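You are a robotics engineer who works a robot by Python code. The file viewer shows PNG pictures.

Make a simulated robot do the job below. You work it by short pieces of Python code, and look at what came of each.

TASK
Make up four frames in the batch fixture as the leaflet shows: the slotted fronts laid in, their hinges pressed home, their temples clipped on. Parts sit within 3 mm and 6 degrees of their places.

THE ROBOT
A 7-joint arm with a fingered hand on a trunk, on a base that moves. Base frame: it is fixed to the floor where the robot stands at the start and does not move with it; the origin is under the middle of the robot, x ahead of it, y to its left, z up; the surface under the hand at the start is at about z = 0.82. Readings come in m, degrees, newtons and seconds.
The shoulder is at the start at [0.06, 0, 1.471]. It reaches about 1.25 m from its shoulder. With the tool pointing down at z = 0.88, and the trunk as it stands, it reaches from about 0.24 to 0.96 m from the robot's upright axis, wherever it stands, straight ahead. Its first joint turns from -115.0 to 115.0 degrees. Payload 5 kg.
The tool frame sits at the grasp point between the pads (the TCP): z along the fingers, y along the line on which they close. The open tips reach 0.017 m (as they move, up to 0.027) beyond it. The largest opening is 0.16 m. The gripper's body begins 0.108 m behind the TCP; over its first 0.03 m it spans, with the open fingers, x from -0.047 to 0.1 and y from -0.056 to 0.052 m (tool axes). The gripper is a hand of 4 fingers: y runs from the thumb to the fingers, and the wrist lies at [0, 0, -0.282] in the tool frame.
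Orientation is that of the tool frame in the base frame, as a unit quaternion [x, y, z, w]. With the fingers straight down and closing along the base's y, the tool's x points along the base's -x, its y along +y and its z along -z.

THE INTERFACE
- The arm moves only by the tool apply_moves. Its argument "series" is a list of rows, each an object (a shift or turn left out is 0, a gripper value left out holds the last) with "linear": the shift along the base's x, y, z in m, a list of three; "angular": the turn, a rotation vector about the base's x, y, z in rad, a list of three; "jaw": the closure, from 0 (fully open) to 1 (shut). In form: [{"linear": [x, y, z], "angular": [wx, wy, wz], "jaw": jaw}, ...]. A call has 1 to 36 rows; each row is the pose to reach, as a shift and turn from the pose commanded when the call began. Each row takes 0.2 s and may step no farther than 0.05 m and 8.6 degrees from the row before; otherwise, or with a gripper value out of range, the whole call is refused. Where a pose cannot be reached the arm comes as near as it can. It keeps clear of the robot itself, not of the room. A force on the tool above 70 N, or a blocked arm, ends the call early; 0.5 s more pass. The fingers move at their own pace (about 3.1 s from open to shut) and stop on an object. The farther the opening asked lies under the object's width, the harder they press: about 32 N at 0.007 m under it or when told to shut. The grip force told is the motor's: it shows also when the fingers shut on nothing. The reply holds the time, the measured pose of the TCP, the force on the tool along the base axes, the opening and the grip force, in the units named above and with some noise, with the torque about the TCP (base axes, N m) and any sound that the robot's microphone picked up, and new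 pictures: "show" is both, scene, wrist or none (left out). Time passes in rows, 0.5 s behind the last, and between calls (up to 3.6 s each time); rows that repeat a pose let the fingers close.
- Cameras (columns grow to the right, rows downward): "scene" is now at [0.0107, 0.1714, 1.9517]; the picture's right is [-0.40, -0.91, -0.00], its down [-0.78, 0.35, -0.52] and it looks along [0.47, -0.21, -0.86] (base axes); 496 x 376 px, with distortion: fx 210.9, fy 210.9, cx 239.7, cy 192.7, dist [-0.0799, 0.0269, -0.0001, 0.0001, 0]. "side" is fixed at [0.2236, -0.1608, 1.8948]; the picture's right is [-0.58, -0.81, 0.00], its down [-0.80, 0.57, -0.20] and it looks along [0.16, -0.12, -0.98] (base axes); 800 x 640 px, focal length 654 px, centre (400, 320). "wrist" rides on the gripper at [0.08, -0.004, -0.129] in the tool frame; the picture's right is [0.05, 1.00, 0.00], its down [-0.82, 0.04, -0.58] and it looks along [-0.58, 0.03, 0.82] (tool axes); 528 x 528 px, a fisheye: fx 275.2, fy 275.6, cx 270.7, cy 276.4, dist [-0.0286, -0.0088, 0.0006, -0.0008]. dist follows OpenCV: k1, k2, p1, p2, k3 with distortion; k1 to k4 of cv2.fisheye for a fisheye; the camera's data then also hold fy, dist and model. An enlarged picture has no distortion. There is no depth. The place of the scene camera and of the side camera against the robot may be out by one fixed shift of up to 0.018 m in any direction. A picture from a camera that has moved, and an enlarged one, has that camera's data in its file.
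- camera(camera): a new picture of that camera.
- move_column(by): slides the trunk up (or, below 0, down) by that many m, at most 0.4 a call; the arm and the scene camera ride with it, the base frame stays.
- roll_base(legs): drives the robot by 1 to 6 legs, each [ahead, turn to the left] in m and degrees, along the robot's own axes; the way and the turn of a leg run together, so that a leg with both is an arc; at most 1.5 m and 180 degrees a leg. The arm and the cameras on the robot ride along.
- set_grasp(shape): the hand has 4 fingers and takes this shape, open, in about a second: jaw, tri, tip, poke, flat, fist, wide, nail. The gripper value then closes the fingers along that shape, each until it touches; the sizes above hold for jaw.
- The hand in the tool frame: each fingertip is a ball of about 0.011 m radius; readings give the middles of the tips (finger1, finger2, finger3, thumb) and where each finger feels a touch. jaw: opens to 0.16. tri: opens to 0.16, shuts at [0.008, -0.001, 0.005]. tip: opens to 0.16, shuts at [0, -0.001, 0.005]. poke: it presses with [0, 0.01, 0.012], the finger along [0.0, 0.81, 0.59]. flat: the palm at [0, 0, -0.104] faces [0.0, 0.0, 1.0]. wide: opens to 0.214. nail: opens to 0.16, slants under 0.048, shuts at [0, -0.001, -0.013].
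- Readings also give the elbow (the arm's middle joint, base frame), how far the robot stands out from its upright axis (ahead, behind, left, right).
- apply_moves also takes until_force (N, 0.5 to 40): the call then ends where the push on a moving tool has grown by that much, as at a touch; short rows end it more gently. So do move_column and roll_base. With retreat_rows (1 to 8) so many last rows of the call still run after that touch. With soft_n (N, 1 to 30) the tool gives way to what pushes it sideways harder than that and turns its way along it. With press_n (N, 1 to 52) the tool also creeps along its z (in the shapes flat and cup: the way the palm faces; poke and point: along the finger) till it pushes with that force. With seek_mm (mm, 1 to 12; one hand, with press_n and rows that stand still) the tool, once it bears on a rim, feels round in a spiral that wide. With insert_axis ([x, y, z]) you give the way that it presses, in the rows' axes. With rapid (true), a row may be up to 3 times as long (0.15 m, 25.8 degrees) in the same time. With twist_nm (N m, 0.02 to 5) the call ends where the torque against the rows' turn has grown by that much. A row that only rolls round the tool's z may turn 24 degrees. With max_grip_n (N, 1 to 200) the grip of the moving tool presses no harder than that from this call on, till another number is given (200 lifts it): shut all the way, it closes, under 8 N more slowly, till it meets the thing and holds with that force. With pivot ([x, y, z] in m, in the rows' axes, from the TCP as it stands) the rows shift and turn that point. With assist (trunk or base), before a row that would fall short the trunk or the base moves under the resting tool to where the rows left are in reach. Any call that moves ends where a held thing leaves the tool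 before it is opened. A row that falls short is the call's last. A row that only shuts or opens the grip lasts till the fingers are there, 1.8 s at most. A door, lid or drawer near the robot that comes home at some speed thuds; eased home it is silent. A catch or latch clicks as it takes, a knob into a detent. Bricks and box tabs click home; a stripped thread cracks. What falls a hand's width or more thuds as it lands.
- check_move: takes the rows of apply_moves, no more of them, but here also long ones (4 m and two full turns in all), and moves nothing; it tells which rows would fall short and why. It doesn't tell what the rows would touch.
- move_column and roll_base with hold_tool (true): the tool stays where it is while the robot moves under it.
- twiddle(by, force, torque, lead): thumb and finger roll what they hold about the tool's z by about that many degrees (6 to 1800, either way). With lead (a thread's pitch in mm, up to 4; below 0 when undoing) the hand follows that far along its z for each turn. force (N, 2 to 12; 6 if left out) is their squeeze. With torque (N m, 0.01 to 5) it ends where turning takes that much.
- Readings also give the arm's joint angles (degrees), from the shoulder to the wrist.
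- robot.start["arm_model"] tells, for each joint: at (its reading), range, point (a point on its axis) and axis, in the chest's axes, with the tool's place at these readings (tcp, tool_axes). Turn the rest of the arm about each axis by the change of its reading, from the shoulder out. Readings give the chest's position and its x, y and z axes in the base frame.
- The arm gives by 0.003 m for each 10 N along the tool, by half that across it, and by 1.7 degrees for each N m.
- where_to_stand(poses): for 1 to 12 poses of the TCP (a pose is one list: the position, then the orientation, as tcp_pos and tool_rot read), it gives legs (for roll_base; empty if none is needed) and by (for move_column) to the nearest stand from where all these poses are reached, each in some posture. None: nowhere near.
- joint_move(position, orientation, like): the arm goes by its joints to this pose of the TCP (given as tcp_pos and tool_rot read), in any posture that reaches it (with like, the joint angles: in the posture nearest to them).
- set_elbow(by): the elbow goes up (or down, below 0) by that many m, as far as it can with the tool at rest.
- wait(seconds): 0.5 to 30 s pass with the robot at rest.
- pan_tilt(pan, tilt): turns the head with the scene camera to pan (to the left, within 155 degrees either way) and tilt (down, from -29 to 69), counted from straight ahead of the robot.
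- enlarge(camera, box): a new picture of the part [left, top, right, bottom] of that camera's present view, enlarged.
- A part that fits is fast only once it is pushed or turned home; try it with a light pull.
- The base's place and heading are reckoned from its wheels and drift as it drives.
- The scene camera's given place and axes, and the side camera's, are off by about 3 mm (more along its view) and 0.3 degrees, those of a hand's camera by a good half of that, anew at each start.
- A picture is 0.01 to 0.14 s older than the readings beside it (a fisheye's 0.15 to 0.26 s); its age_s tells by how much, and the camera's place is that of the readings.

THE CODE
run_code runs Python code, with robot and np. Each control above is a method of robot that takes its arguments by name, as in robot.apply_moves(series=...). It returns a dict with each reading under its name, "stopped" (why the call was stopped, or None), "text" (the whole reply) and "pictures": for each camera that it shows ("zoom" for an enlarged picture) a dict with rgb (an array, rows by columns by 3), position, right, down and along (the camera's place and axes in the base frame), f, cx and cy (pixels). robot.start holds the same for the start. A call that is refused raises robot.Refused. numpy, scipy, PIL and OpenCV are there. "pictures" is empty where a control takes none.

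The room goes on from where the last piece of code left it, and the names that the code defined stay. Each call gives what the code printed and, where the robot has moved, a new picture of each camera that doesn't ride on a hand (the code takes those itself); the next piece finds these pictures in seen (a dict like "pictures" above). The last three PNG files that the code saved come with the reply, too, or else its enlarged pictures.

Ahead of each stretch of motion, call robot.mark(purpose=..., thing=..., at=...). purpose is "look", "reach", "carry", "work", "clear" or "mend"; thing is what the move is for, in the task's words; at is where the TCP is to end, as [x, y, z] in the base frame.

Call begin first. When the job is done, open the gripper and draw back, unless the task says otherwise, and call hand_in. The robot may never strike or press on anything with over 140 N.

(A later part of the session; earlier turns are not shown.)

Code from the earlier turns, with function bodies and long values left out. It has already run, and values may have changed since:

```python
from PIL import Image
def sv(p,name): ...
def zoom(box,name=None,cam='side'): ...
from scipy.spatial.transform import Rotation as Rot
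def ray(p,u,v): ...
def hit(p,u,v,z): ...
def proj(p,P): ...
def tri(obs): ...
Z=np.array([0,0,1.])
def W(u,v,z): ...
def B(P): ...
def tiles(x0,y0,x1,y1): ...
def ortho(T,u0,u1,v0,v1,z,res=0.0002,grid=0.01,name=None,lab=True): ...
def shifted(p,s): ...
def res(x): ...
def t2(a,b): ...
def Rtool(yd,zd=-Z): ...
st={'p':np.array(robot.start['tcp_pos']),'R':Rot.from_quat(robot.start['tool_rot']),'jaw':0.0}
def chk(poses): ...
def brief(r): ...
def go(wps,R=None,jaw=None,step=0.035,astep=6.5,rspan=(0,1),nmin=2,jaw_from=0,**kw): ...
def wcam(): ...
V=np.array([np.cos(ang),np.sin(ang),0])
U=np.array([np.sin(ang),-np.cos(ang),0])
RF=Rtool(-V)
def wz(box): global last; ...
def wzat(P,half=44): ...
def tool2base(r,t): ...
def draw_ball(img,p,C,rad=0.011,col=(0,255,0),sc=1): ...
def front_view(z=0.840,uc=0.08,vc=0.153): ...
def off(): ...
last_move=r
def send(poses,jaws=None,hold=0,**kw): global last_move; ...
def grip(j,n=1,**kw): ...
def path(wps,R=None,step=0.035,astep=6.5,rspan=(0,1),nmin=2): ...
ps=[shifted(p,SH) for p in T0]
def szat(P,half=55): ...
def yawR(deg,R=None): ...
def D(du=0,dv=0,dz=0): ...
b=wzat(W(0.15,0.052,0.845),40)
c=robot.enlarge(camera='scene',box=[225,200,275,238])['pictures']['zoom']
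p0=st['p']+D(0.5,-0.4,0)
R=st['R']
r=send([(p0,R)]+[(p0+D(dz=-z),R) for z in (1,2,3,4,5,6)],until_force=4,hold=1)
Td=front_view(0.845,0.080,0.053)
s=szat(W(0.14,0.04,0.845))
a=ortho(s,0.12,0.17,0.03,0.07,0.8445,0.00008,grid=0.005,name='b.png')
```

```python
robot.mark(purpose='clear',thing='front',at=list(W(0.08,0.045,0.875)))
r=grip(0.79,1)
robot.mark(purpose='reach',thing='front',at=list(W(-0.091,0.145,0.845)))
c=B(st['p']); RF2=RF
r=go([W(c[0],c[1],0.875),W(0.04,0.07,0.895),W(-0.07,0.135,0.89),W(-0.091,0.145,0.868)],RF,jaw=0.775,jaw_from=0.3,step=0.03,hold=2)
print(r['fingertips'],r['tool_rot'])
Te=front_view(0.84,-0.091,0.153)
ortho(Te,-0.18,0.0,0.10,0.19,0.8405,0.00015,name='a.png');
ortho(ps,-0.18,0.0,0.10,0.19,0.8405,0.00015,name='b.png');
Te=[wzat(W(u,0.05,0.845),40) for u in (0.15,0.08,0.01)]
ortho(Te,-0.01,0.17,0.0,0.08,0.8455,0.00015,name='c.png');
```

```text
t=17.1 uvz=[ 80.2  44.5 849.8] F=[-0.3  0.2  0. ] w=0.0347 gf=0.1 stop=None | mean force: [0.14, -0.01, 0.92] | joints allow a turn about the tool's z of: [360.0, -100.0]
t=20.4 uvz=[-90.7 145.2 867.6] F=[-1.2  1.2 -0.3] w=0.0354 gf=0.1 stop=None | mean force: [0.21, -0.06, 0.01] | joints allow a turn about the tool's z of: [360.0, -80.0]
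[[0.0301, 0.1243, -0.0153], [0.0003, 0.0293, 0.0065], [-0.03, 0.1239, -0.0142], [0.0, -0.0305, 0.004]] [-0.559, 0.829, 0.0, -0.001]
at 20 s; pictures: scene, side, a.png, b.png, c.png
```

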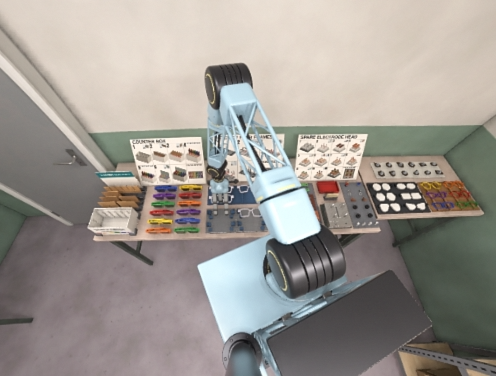

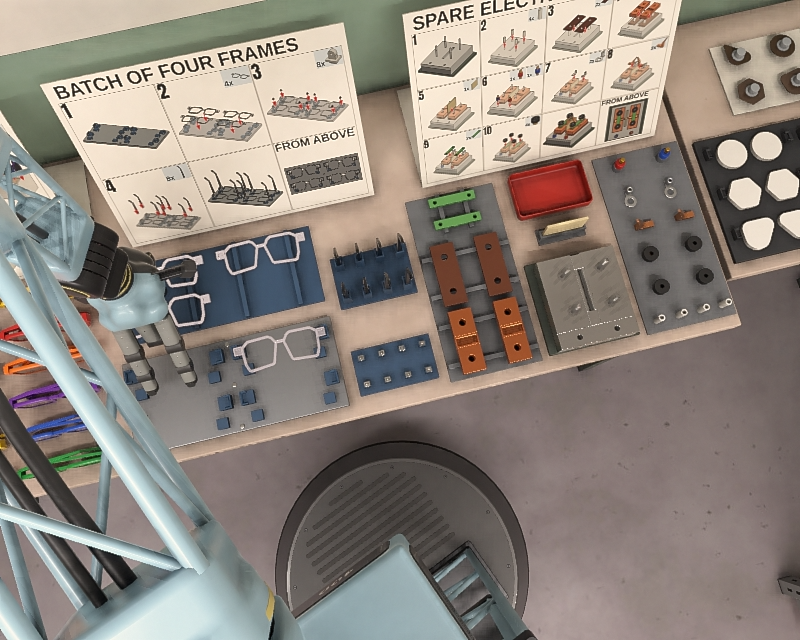

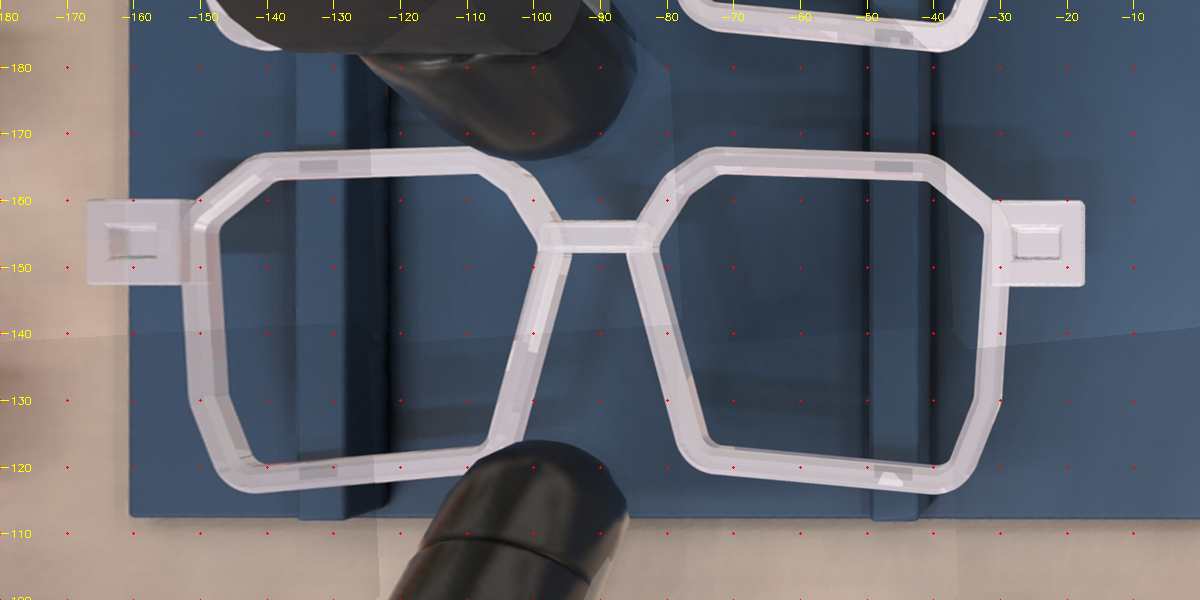

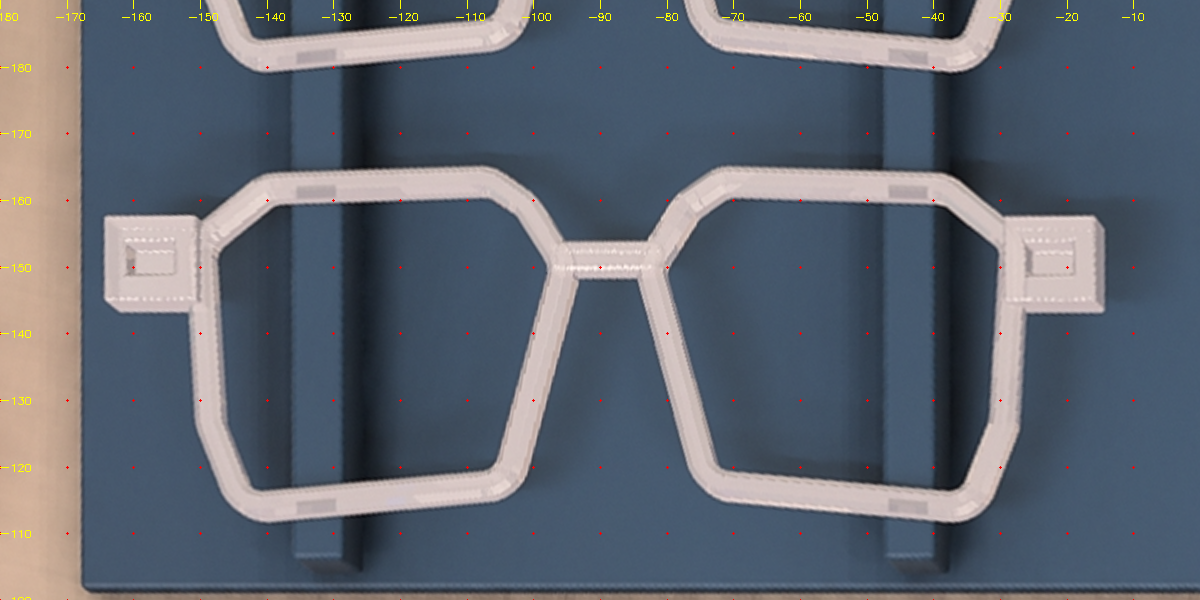

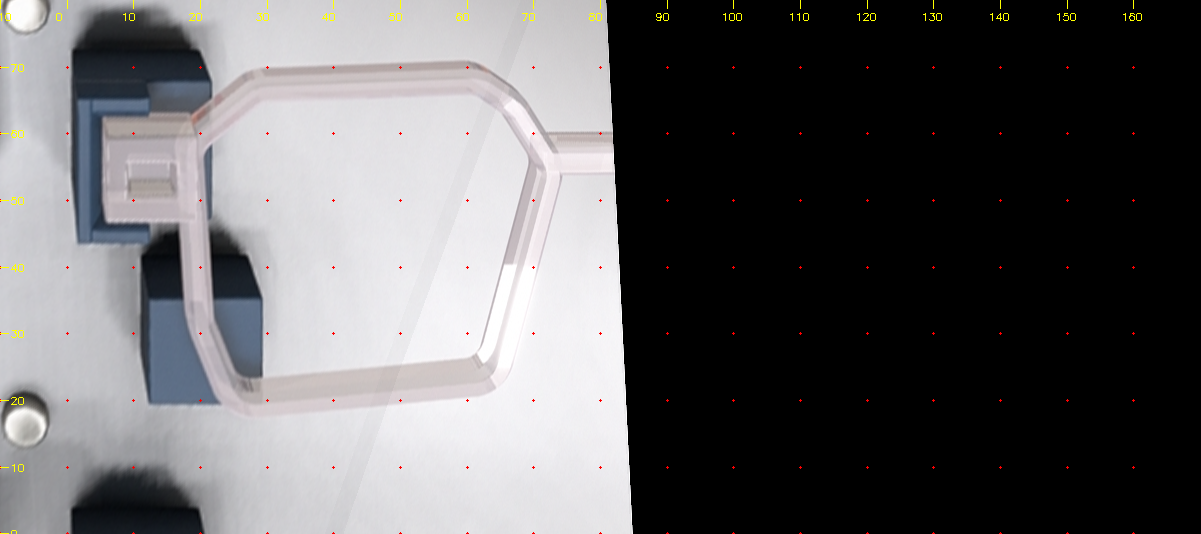

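```python
ss=[szat(W(u,0.04,0.845),60) for u in (0.02,0.14)]
ortho(ss,-0.01,0.17,0.0,0.08,0.8455,0.00015,name='c.png')
def pick_front(u,v):
    r=go([W(u,v-0.0063,0.8447)],step=0.008,until_force=4)
    if r['stopped']: return False
    r=grip(1.0,1,max_grip_n=8); return 0.014<r['gripper_width']<0.022
def carry_front(u,v):
    robot.mark(purpose='carry',thing='front',at=list(W(u,v,0.850)))
    c=B(st['p'])
    r=go([W(c[0],c[1],0.862),W(c[0],c[1]-0.03,0.874),W(u,v+0.018,0.872),W(u,v,0.859)],step=0.03,hold=3)
    print(r['tool_rot'],r['fingertips'])
    Td=front_view(0.845,u,v+0.006); zt=r['tcp_pos'][2]-0.0042
    u0=round(u-0.09,2); v0=round(v-0.035,2)
    ortho(Td,u0,u0+0.18,v0,v0+0.06,zt,0.00015,name='a.png');ortho(Td,u0,u0+0.18,v0,v0+0.06,0.845,0.00015,name='b.png')
    print(zt,B(Td[0]['position']))
if pick_front(-0.0921,0.1537): carry_front(-0.0935,0.047)
```

```text
t=22.1 uvz=[-91.1 146.6 844.9] F=[0.1 0.8 0.6] w=0.0354 gf=0.1 stop=None | joints allow a turn about the tool's z of: [360.0, -80.0]
t=23.2 uvz=[-91.1 146.8 845.3] F=[-0.2  0.3  1.9] w=0.0169 gf=4.1 stop=None | mean force: [0.09, -0.08, 0.25] | touch: [-, [0.0, 0.0175, 0.0072], -, [-0.0007, -0.015, 0.006]] | joints allow a turn about the tool's z of: [360.0, -80.0]
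t=25.5 uvz=[-92.9  46.1 858.3] F=[-0.6 -0.3  0.4] w=0.0153 gf=7.6 stop=None | mean force: [0.15, 0.08, -0.12] | touch: [-, [-0.0002, 0.0134, 0.0048], -, [-0.0007, -0.0114, 0.0055]] | joints allow a turn about the tool's z of: [360.0, -130.0]
[-0.559, 0.829, -0.001, 0.0] [[0.0302, 0.1029, 0.0021], [-0.0003, 0.0137, 0.0049], [-0.0303, 0.1001, 0.0027], [0.0003, -0.0185, 0.0029]]
0.8541 [-0.0138771   0.05046024  0.9859    ]
at 26 s; pictures: scene, side, c.png, a.png, b.png
```

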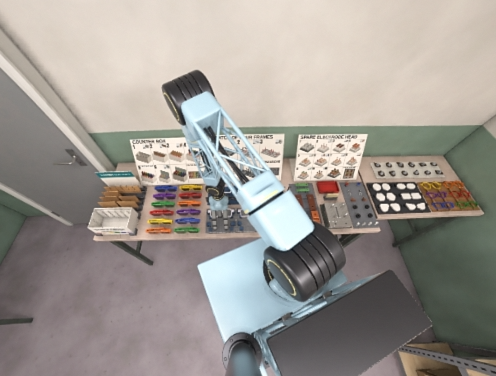

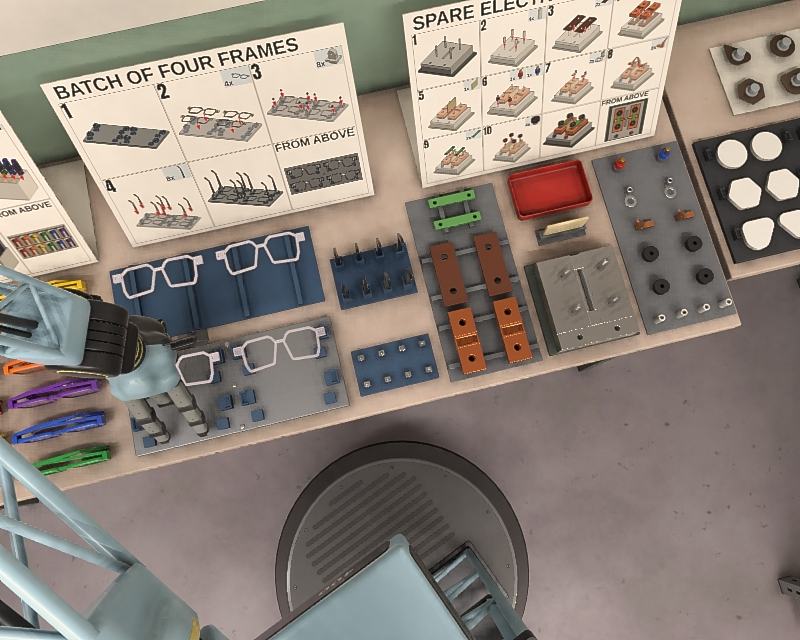

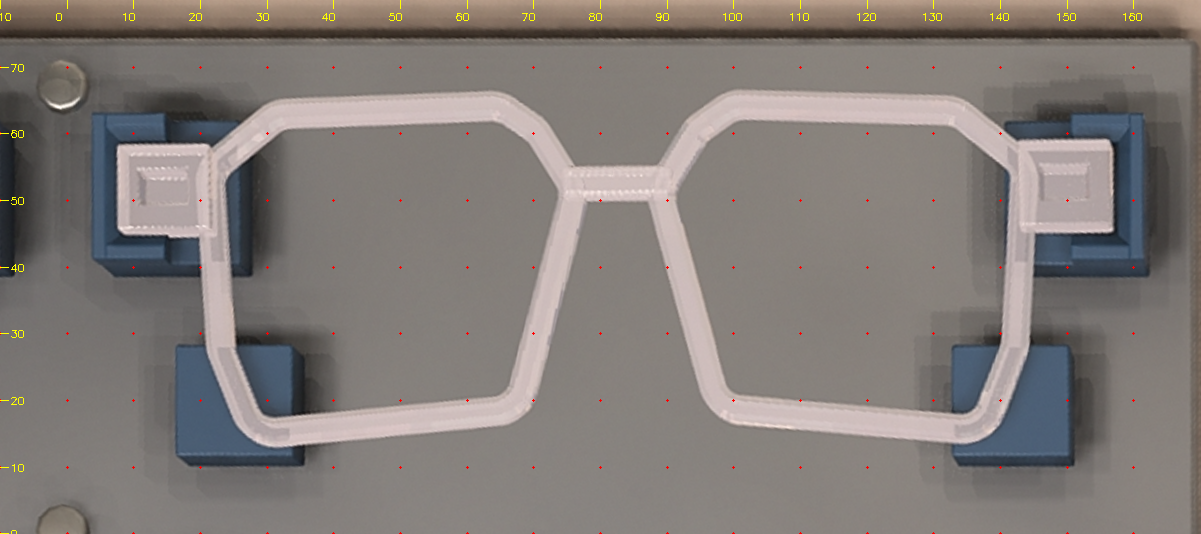

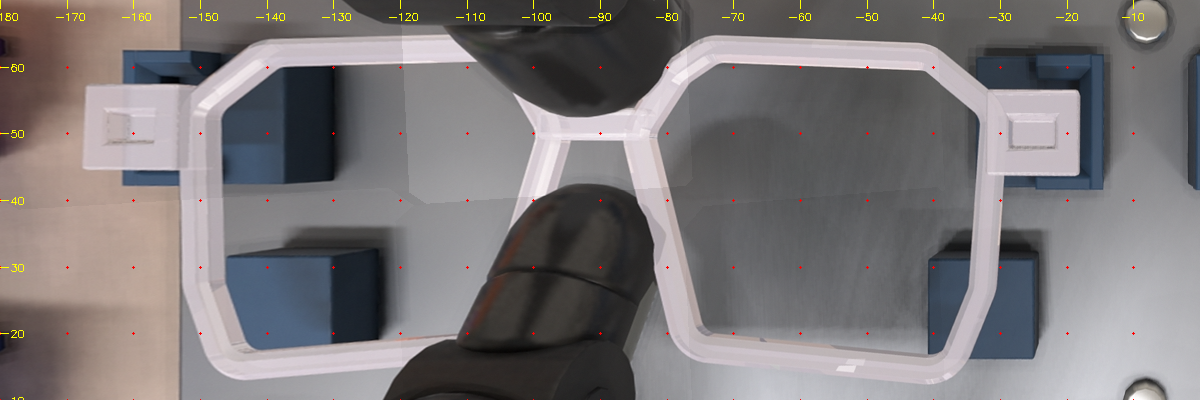

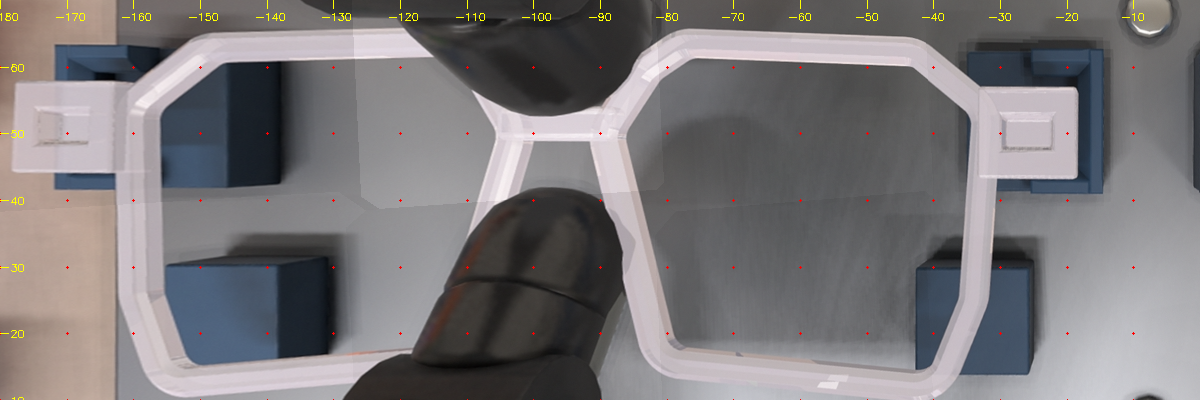

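```python
def lower_front(du,dv,dyaw,u,v):
    p0=st['p']+D(du,dv,0); R=yawR(dyaw)
    r=send([(p0,R),(p0+D(dz=-0.5),R)]+[(p0+D(dz=-z),R) for z in (2,3.5,5,6.5,8,9.5,11,12,13)],until_force=4,hold=1)
    print(r['fingertips'])
    Td=front_view(0.845,u,v+0.006); u0=round(u-0.09,2); v0=round(v-0.035,2)
    ortho(Td,u0,u0+0.18,v0-0.005,v0+0.06,0.8455,0.00015,name='a.png')
    ss=[szat(W(u+d,v,0.845),60) for d in (-0.06,0.06)]
    ortho(ss,u0,u0+0.18,v0-0.005,v0+0.06,0.8455,0.00015,name='b.png')
lower_front(-1.0,1.65,0,-0.0935,0.047)
```

```text
t=28.2 uvz=[-93.6  48.2 847.5] F=[ 2.8 -0.2  1.8] w=0.0153 gf=7.5 stop=stopped in row 11: the force on the tool changed by as much as was asked; the commanded pose now lies on the row's line, as far along as the tool got | touch: [-, [0.0001, 0.0134, 0.0047], -, [-0.0007, -0.0108, 0.0043]] | joints allow a turn about the tool's z of: [360.0, -130.0] | stopped in row 11: the force on the tool changed by as much as was asked; the commanded pose now lies on the row's line, as far along as the tool got
[[0.0302, 0.1029, 0.0021], [-0.0003, 0.0137, 0.0049], [-0.0303, 0.1001, 0.0027], [0.0003, -0.0185, 0.0029]]
at 28 s; pictures: scene, side, a.png, b.png
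```

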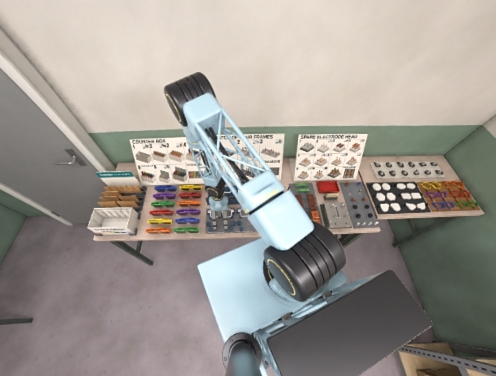

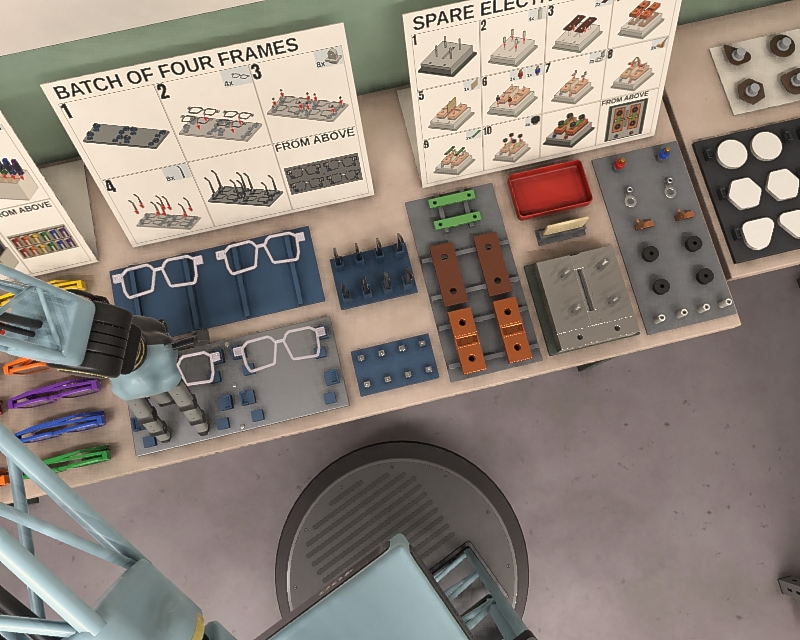

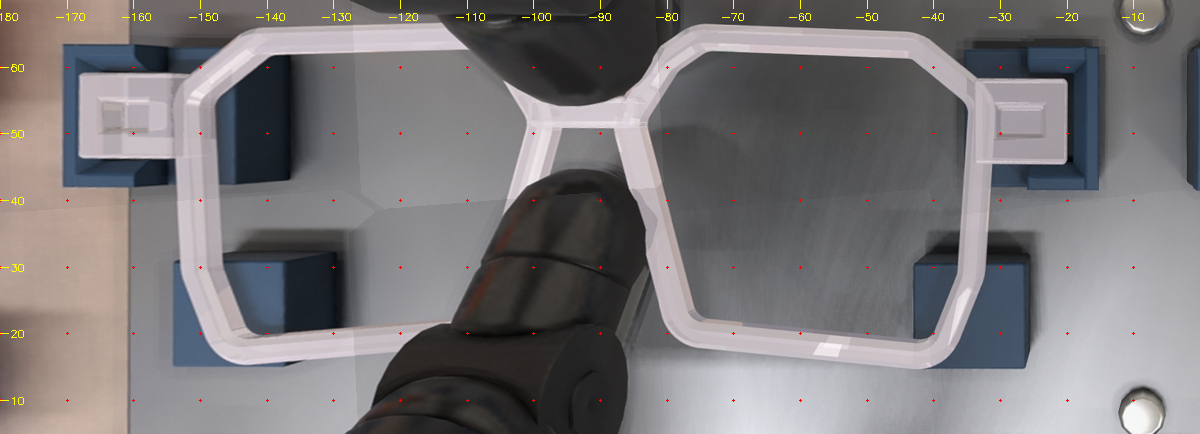

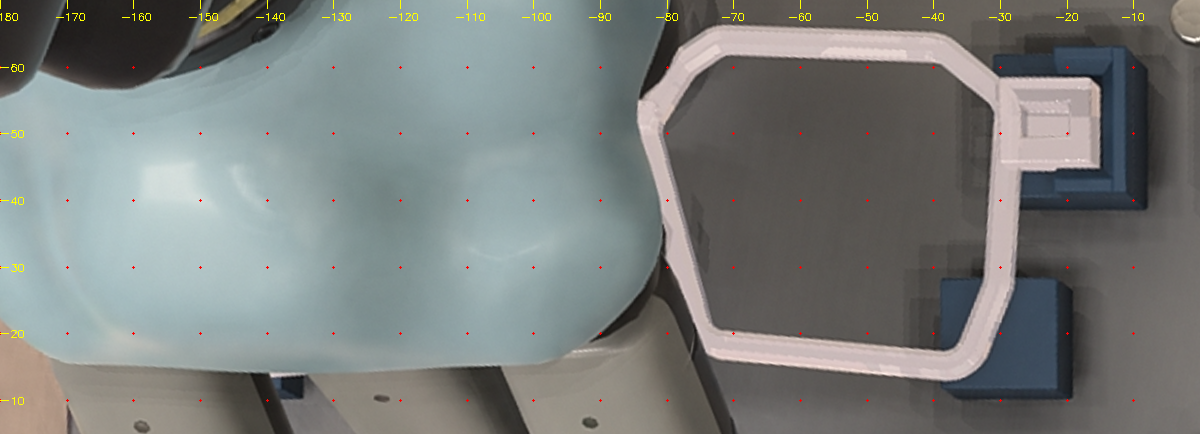

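```python
def release_to_front(u,v):
    c=B(st['p'])
    robot.mark(purpose='clear',thing='front',at=list(W(c[0],c[1],0.875)))
    r=grip(0.79,1)
    robot.mark(purpose='reach',thing='front',at=list(W(u,v-0.0063,0.845)))
    a=np.array([c[0],c[1]]); b=np.array([u,v-0.007])
    r=go([W(c[0],c[1],0.874),W(*(a+(b-a)*0.2),0.892),W(*(a+(b-a)*0.88),0.888),W(*b,0.868)],RF,jaw=0.775,jaw_from=0.3,step=0.035,hold=2)
    Te=front_view(0.84,u,v); u0=round(u-0.09,2); v0=round(v-0.05,2)
    ortho(Te,u0,u0+0.18,v0,v0+0.075,0.8405,0.00015,name='a.png')
release_to_front(-0.092,0.2217)
ss=[szat(W(u,0.04,0.845),60) for u in (-0.15,-0.03)]
ortho(ss,-0.18,0.0,0.0,0.08,0.8455,0.00015,name='c.png');
```

```text
t=29.5 uvz=[-93.8  48.3 847.4] F=[-0.3 -0.1  0.7] w=0.0370 gf=0.0 stop=None | mean force: [0.03, -0.33, 1.21] | touch: [-, [-0.0057, 0.0286, 0.0187], -, -] | joints allow a turn about the tool's z of: [360.0, -130.0]
t=32.2 uvz=[-93.8 215.3 868.4] F=[0.6 0.4 0.4] w=0.0358 gf=0.0 stop=None | mean force: [0.06, 0.42, 0.21] | joints allow a turn about the tool's z of: [360.0, -70.0]
at 32 s; pictures: scene, side, a.png, c.png
```

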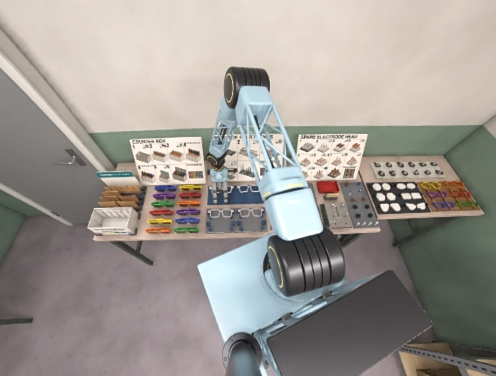

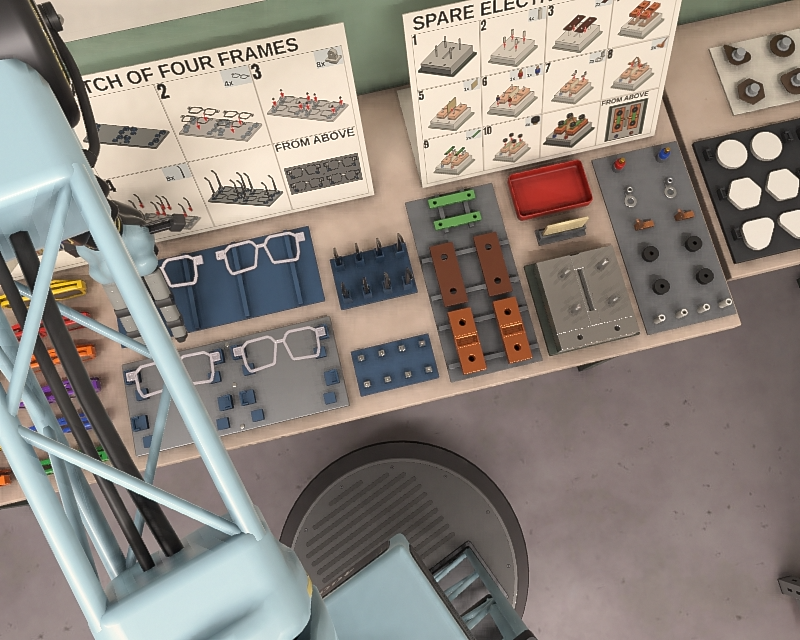

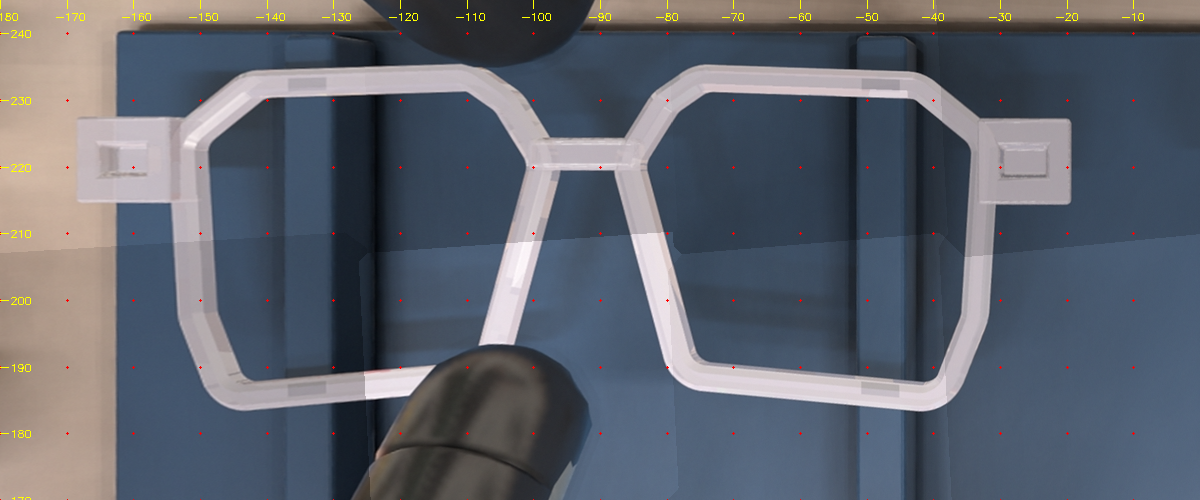

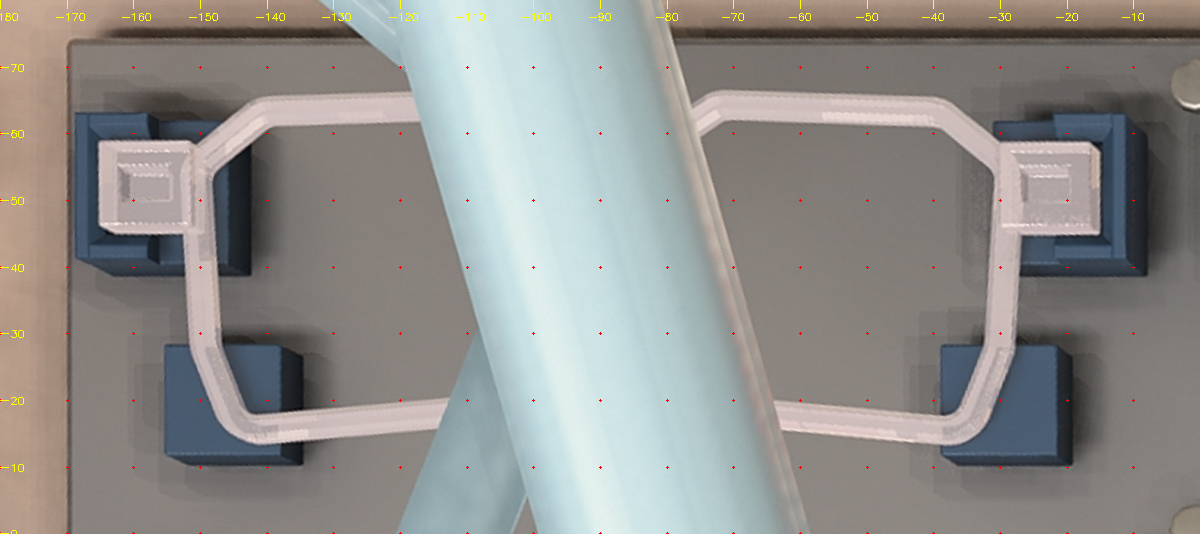

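```python
if pick_front(-0.0935,0.2208): carry_front(-0.0945,-0.0270)
```

```text
t=33.7 uvz=[-93.7 213.8 845.6] F=[-0.2  0.3 -0.3] w=0.0358 gf=0.1 stop=None | joints allow a turn about the tool's z of: [360.0, -70.0]
t=35.0 uvz=[-93.7 213.6 846.1] F=[-0.2  0.9  1.6] w=0.0184 gf=7.8 stop=None | mean force: [-0.1, 0.16, 0.05] | touch: [-, [-0.0001, 0.0171, 0.0074], -, [-0.0003, -0.0135, 0.0072]] | joints allow a turn about the tool's z of: [360.0, -70.0]
t=39.0 uvz=[-94.7 -27.1 859.5] F=[0.3 0.8 0.3] w=0.0181 gf=7.9 stop=None | mean force: [-0.1, -0.19, -0.09] | touch: [-, [0.0006, 0.015, 0.0061], -, [0.0007, -0.0116, 0.0072]] | joints allow a turn about the tool's z of: [360.0, -120.0]
[-0.559, 0.829, -0.001, 0.0] [[0.0298, 0.095, 0.0038], [-0.0002, 0.0187, 0.0063], [-0.0302, 0.0944, 0.0049], [0.0, -0.02, 0.0045]]
0.8553000000000001 [-0.01476245 -0.02229597  0.9879    ]
at 39 s; pictures: scene, side, a.png, b.png
```

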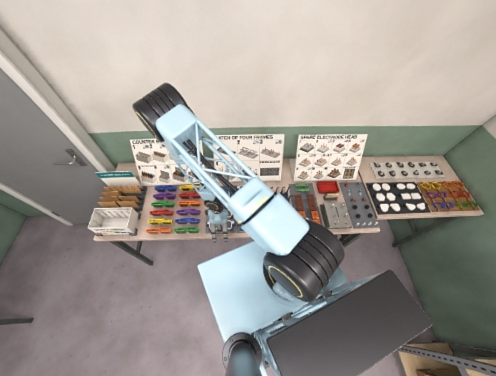

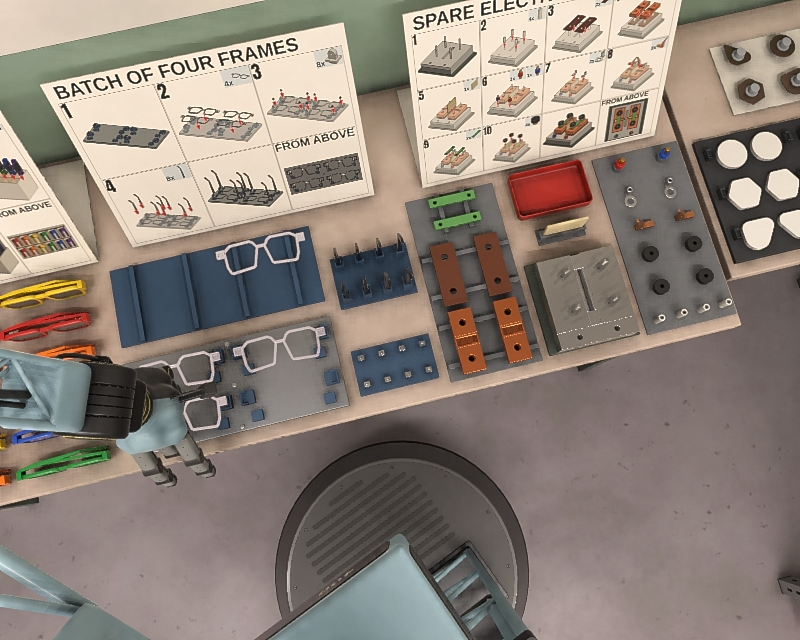

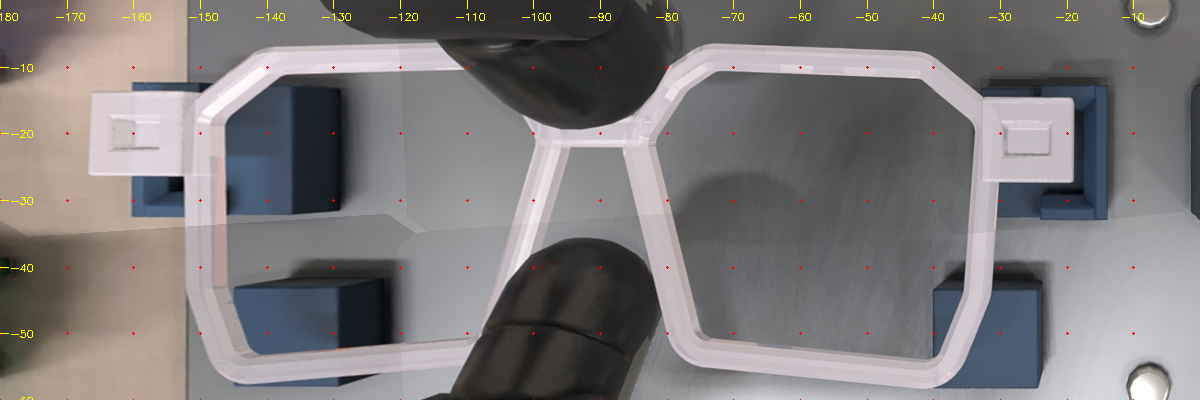

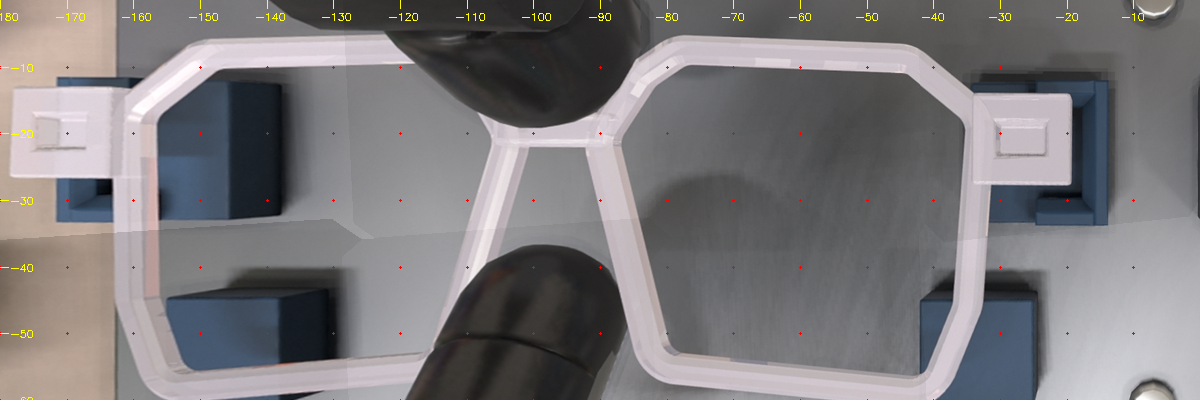

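```python
lower_front(0.6,-2.1,0.1,-0.094,-0.029)
```

```text
t=41.3 uvz=[-94.4 -29.9 851.8] F=[1.1 0.2 2.4] w=0.0184 gf=7.8 stop=stopped in row 9: the force on the tool changed by as much as was asked; the commanded pose now lies on the row's line, as far along as the tool got | touch: [-, [0.0, 0.0151, 0.0058], -, [0.0001, -0.0112, 0.0071]] | joints allow a turn about the tool's z of: [360.0, -120.0] | stopped in row 9: the force on the tool changed by as much as was asked; the commanded pose now lies on the row's line, as far along as the tool got
[[0.0298, 0.095, 0.0038], [-0.0003, 0.0202, 0.0056], [-0.0302, 0.0944, 0.0049], [0.0, -0.02, 0.0045]]
at 41 s; pictures: scene, side, a.png, b.png
```

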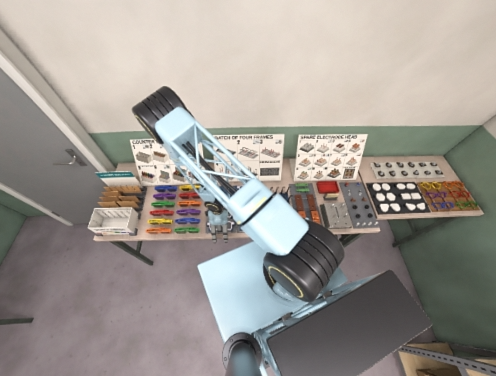

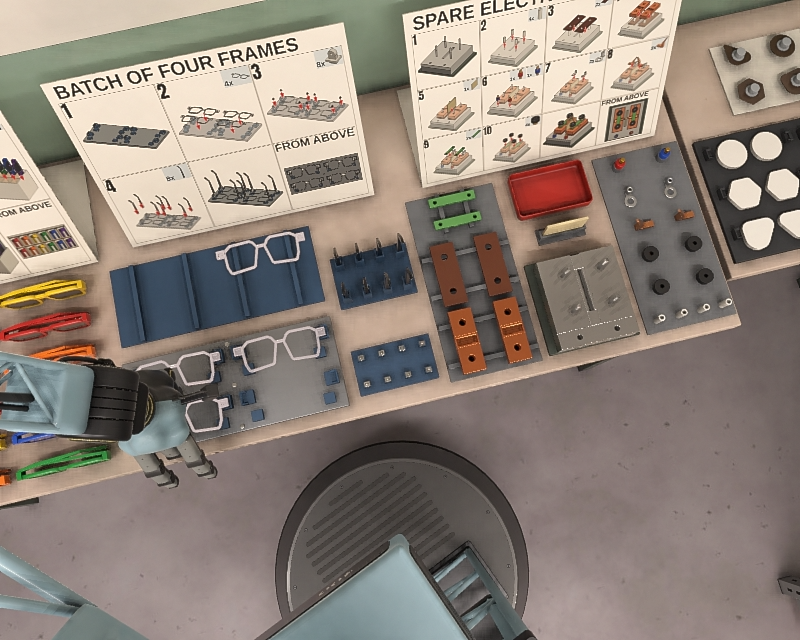

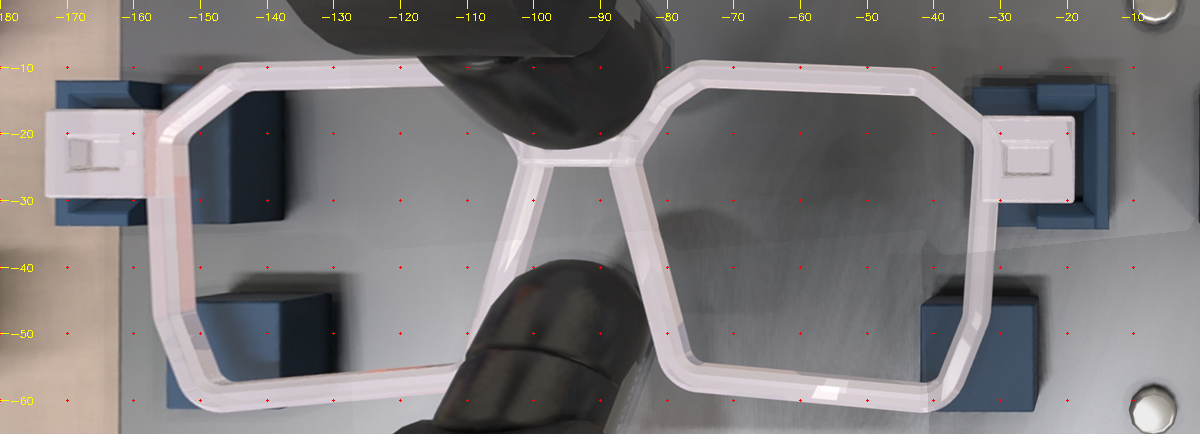

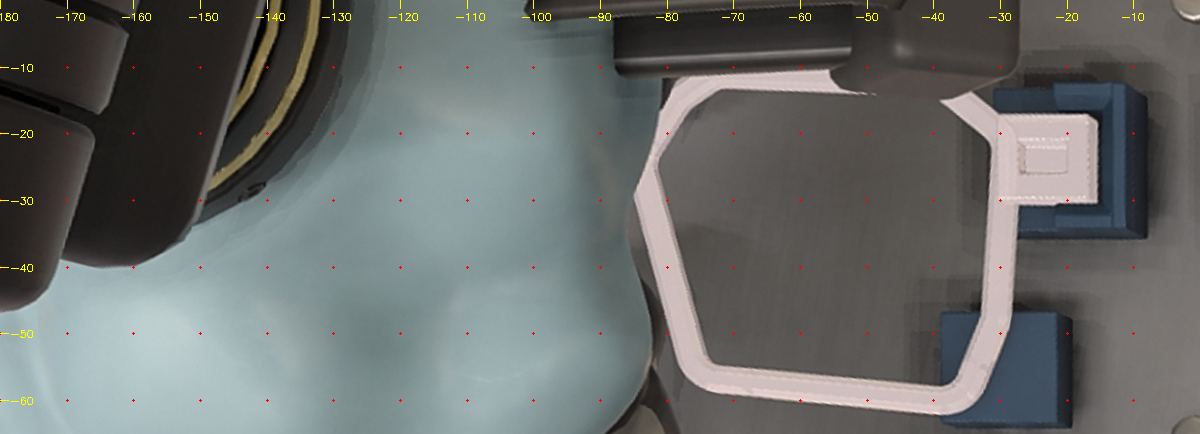

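```python
def finish_front(du,dv,u,v):
    p0=st['p']+D(du,dv,0); R=st['R']
    r=send([(p0,R)]+[(p0+D(dz=-z),R) for z in (1,2,3,4,5,6)],until_force=4,hold=1)
    Td=front_view(0.845,u,v+0.006); u0=round(u-0.09,2); v0=round(v-0.035,2)
    ortho(Td,u0,u0+0.18,v0-0.005,v0+0.06,0.8455,0.00015,name='a.png')
finish_front(0.8,0.5,-0.094,-0.029)
```

```text
t=43.0 uvz=[-94.1 -28.3 850.8] F=[ 0.2 -0.3  1.3] w=0.0185 gf=8.2 stop=stopped in row 6: the force on the tool changed by as much as was asked; the commanded pose now lies on the row's line, as far along as the tool got | touch: [-, [0.0004, 0.0142, 0.0075], -, [-0.0002, -0.0108, 0.0069]] | joints allow a turn about the tool's z of: [360.0, -120.0] | stopped in row 6: the force on the tool changed by as much as was asked; the commanded pose now lies on the row's line, as far along as the tool got
at 43 s; pictures: scene, side, a.png
```

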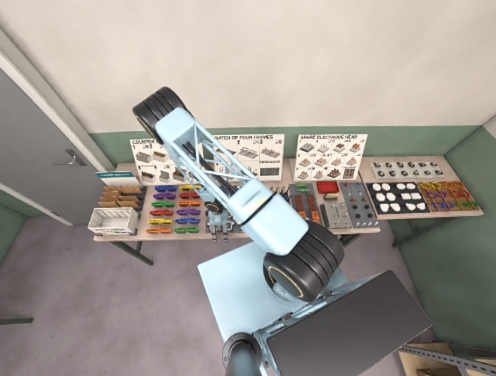

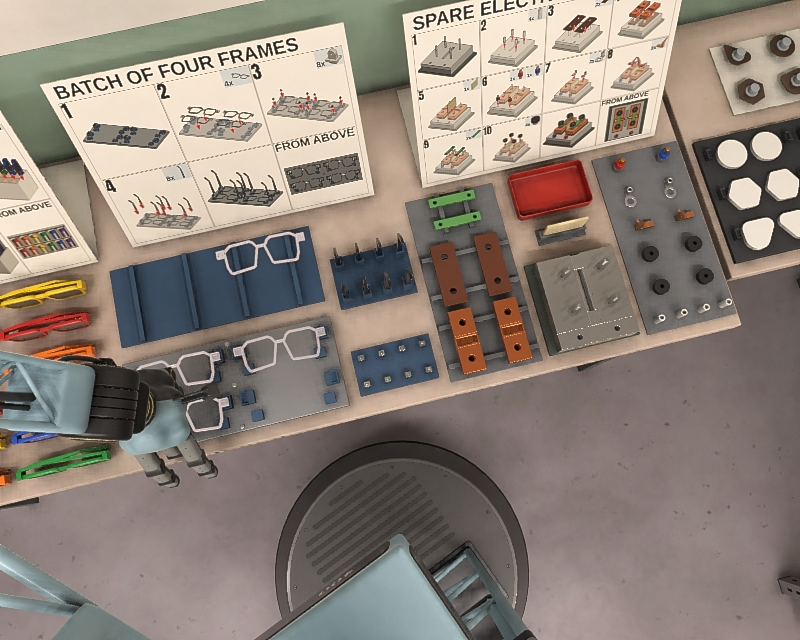

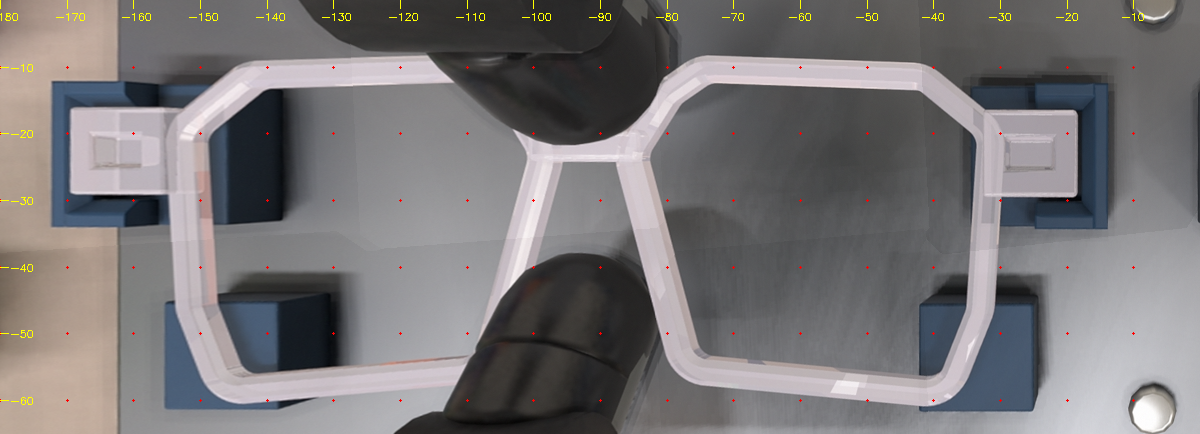

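```python
release_to_front(0.081,0.2205)
ss=[szat(W(u,-0.03,0.845),60) for u in (-0.15,-0.03)]
ortho(ss,-0.18,0.0,-0.07,0.01,0.8455,0.00015,name='c.png');
```

```text
t=44.3 uvz=[-93.9 -28.6 850.7] F=[-0.5  0.2  0.2] w=0.0331 gf=0.1 stop=None | mean force: [-0.3, -0.15, 0.75] | joints allow a turn about the tool's z of: [360.0, -120.0]
t=48.2 uvz=[ 83.7 213.4 867.5] F=[ 0.3  0.3 -0.2] w=0.0347 gf=0.1 stop=None | mean force: [0.1, -0.18, -0.01] | joints allow a turn about the tool's z of: [360.0, -60.0]
at 48 s; pictures: scene, side, a.png, c.png
```

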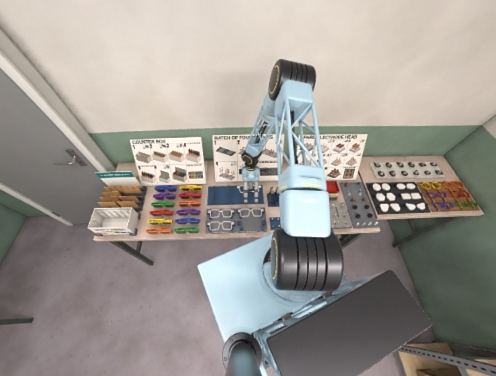

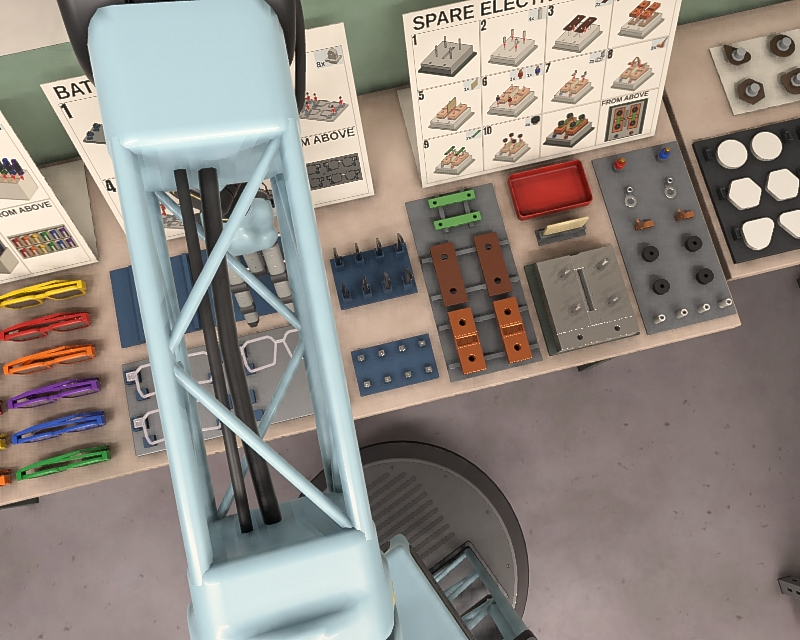

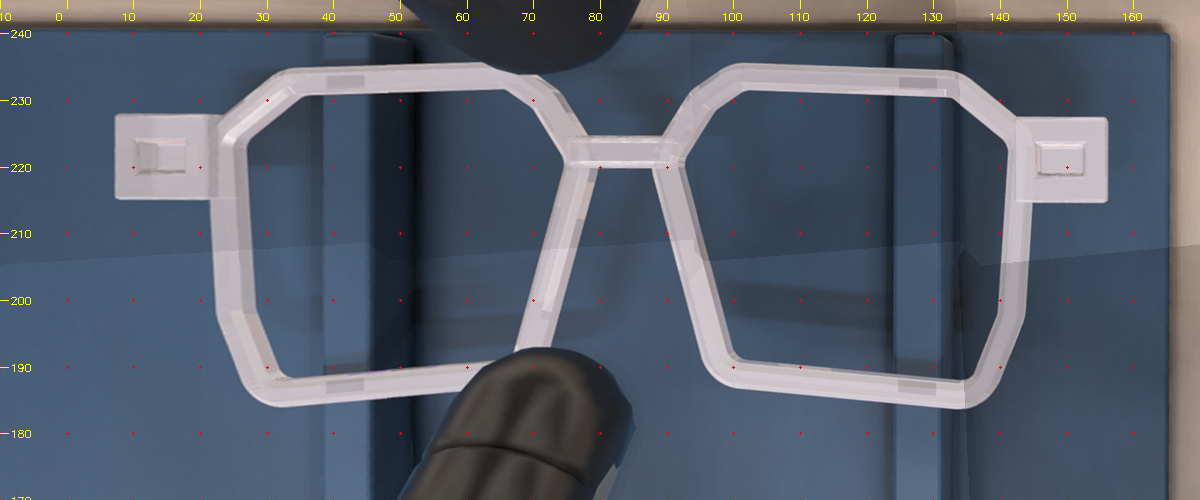

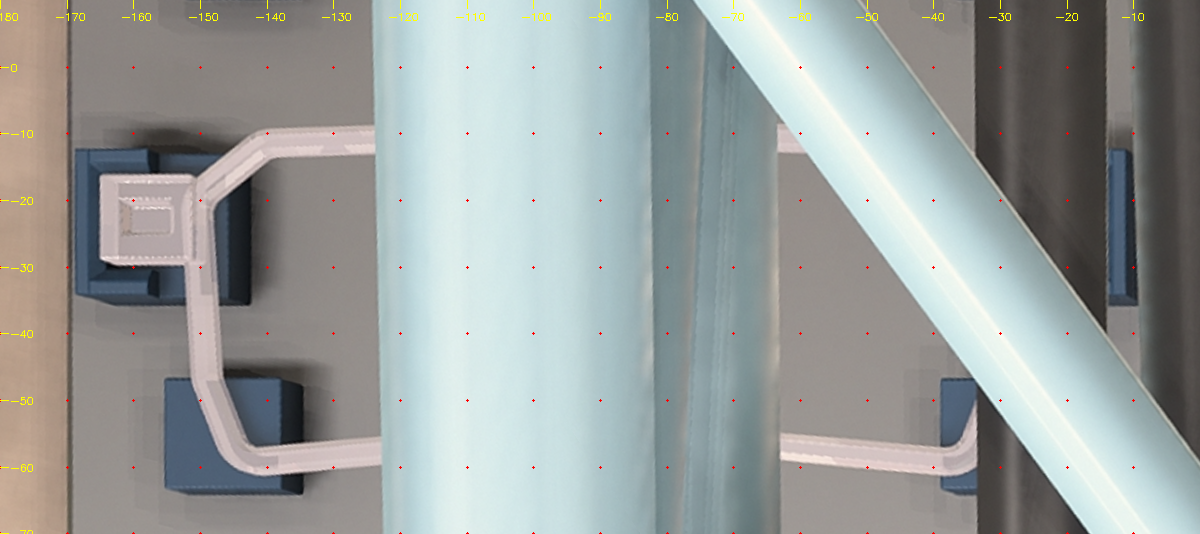

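```python
if pick_front(0.0808,0.2212): carry_front(0.0805,-0.0288)
```

```text
t=49.9 uvz=[ 81.4 214.9 844.4] F=[-0.6 -0.9  0.2] w=0.0347 gf=0.2 stop=None | joints allow a turn about the tool's z of: [360.0, -60.0]
t=51.0 uvz=[ 81.2 215.  844.7] F=[ 0.4  0.1 -0.2] w=0.0164 gf=8.0 stop=None | mean force: [0.0, 0.04, 0.34] | touch: [-, [0.0009, 0.0163, 0.0063], -, [0.0, -0.015, 0.0055]] | joints allow a turn about the tool's z of: [360.0, -60.0]
t=55.0 uvz=[ 79.4 -30.  858.6] F=[ 0.  -0.3 -1. ] w=0.0059 gf=7.9 stop=None | mean force: [-0.16, 0.01, -0.04] | touch: [-, [0.0023, 0.0083, 0.0068], -, [-0.0003, -0.0072, 0.005]] | joints allow a turn about the tool's z of: [360.0, -100.0]
[-0.559, 0.829, -0.001, 0.0] [[0.0294, 0.1065, 0.0004], [0.0003, 0.0072, 0.0037], [-0.0298, 0.0951, 0.005], [-0.0001, -0.0138, 0.003]]
0.8544 [ 0.16163149 -0.02450471  0.9867    ]
at 55 s; pictures: scene, side, a.png, b.png
```

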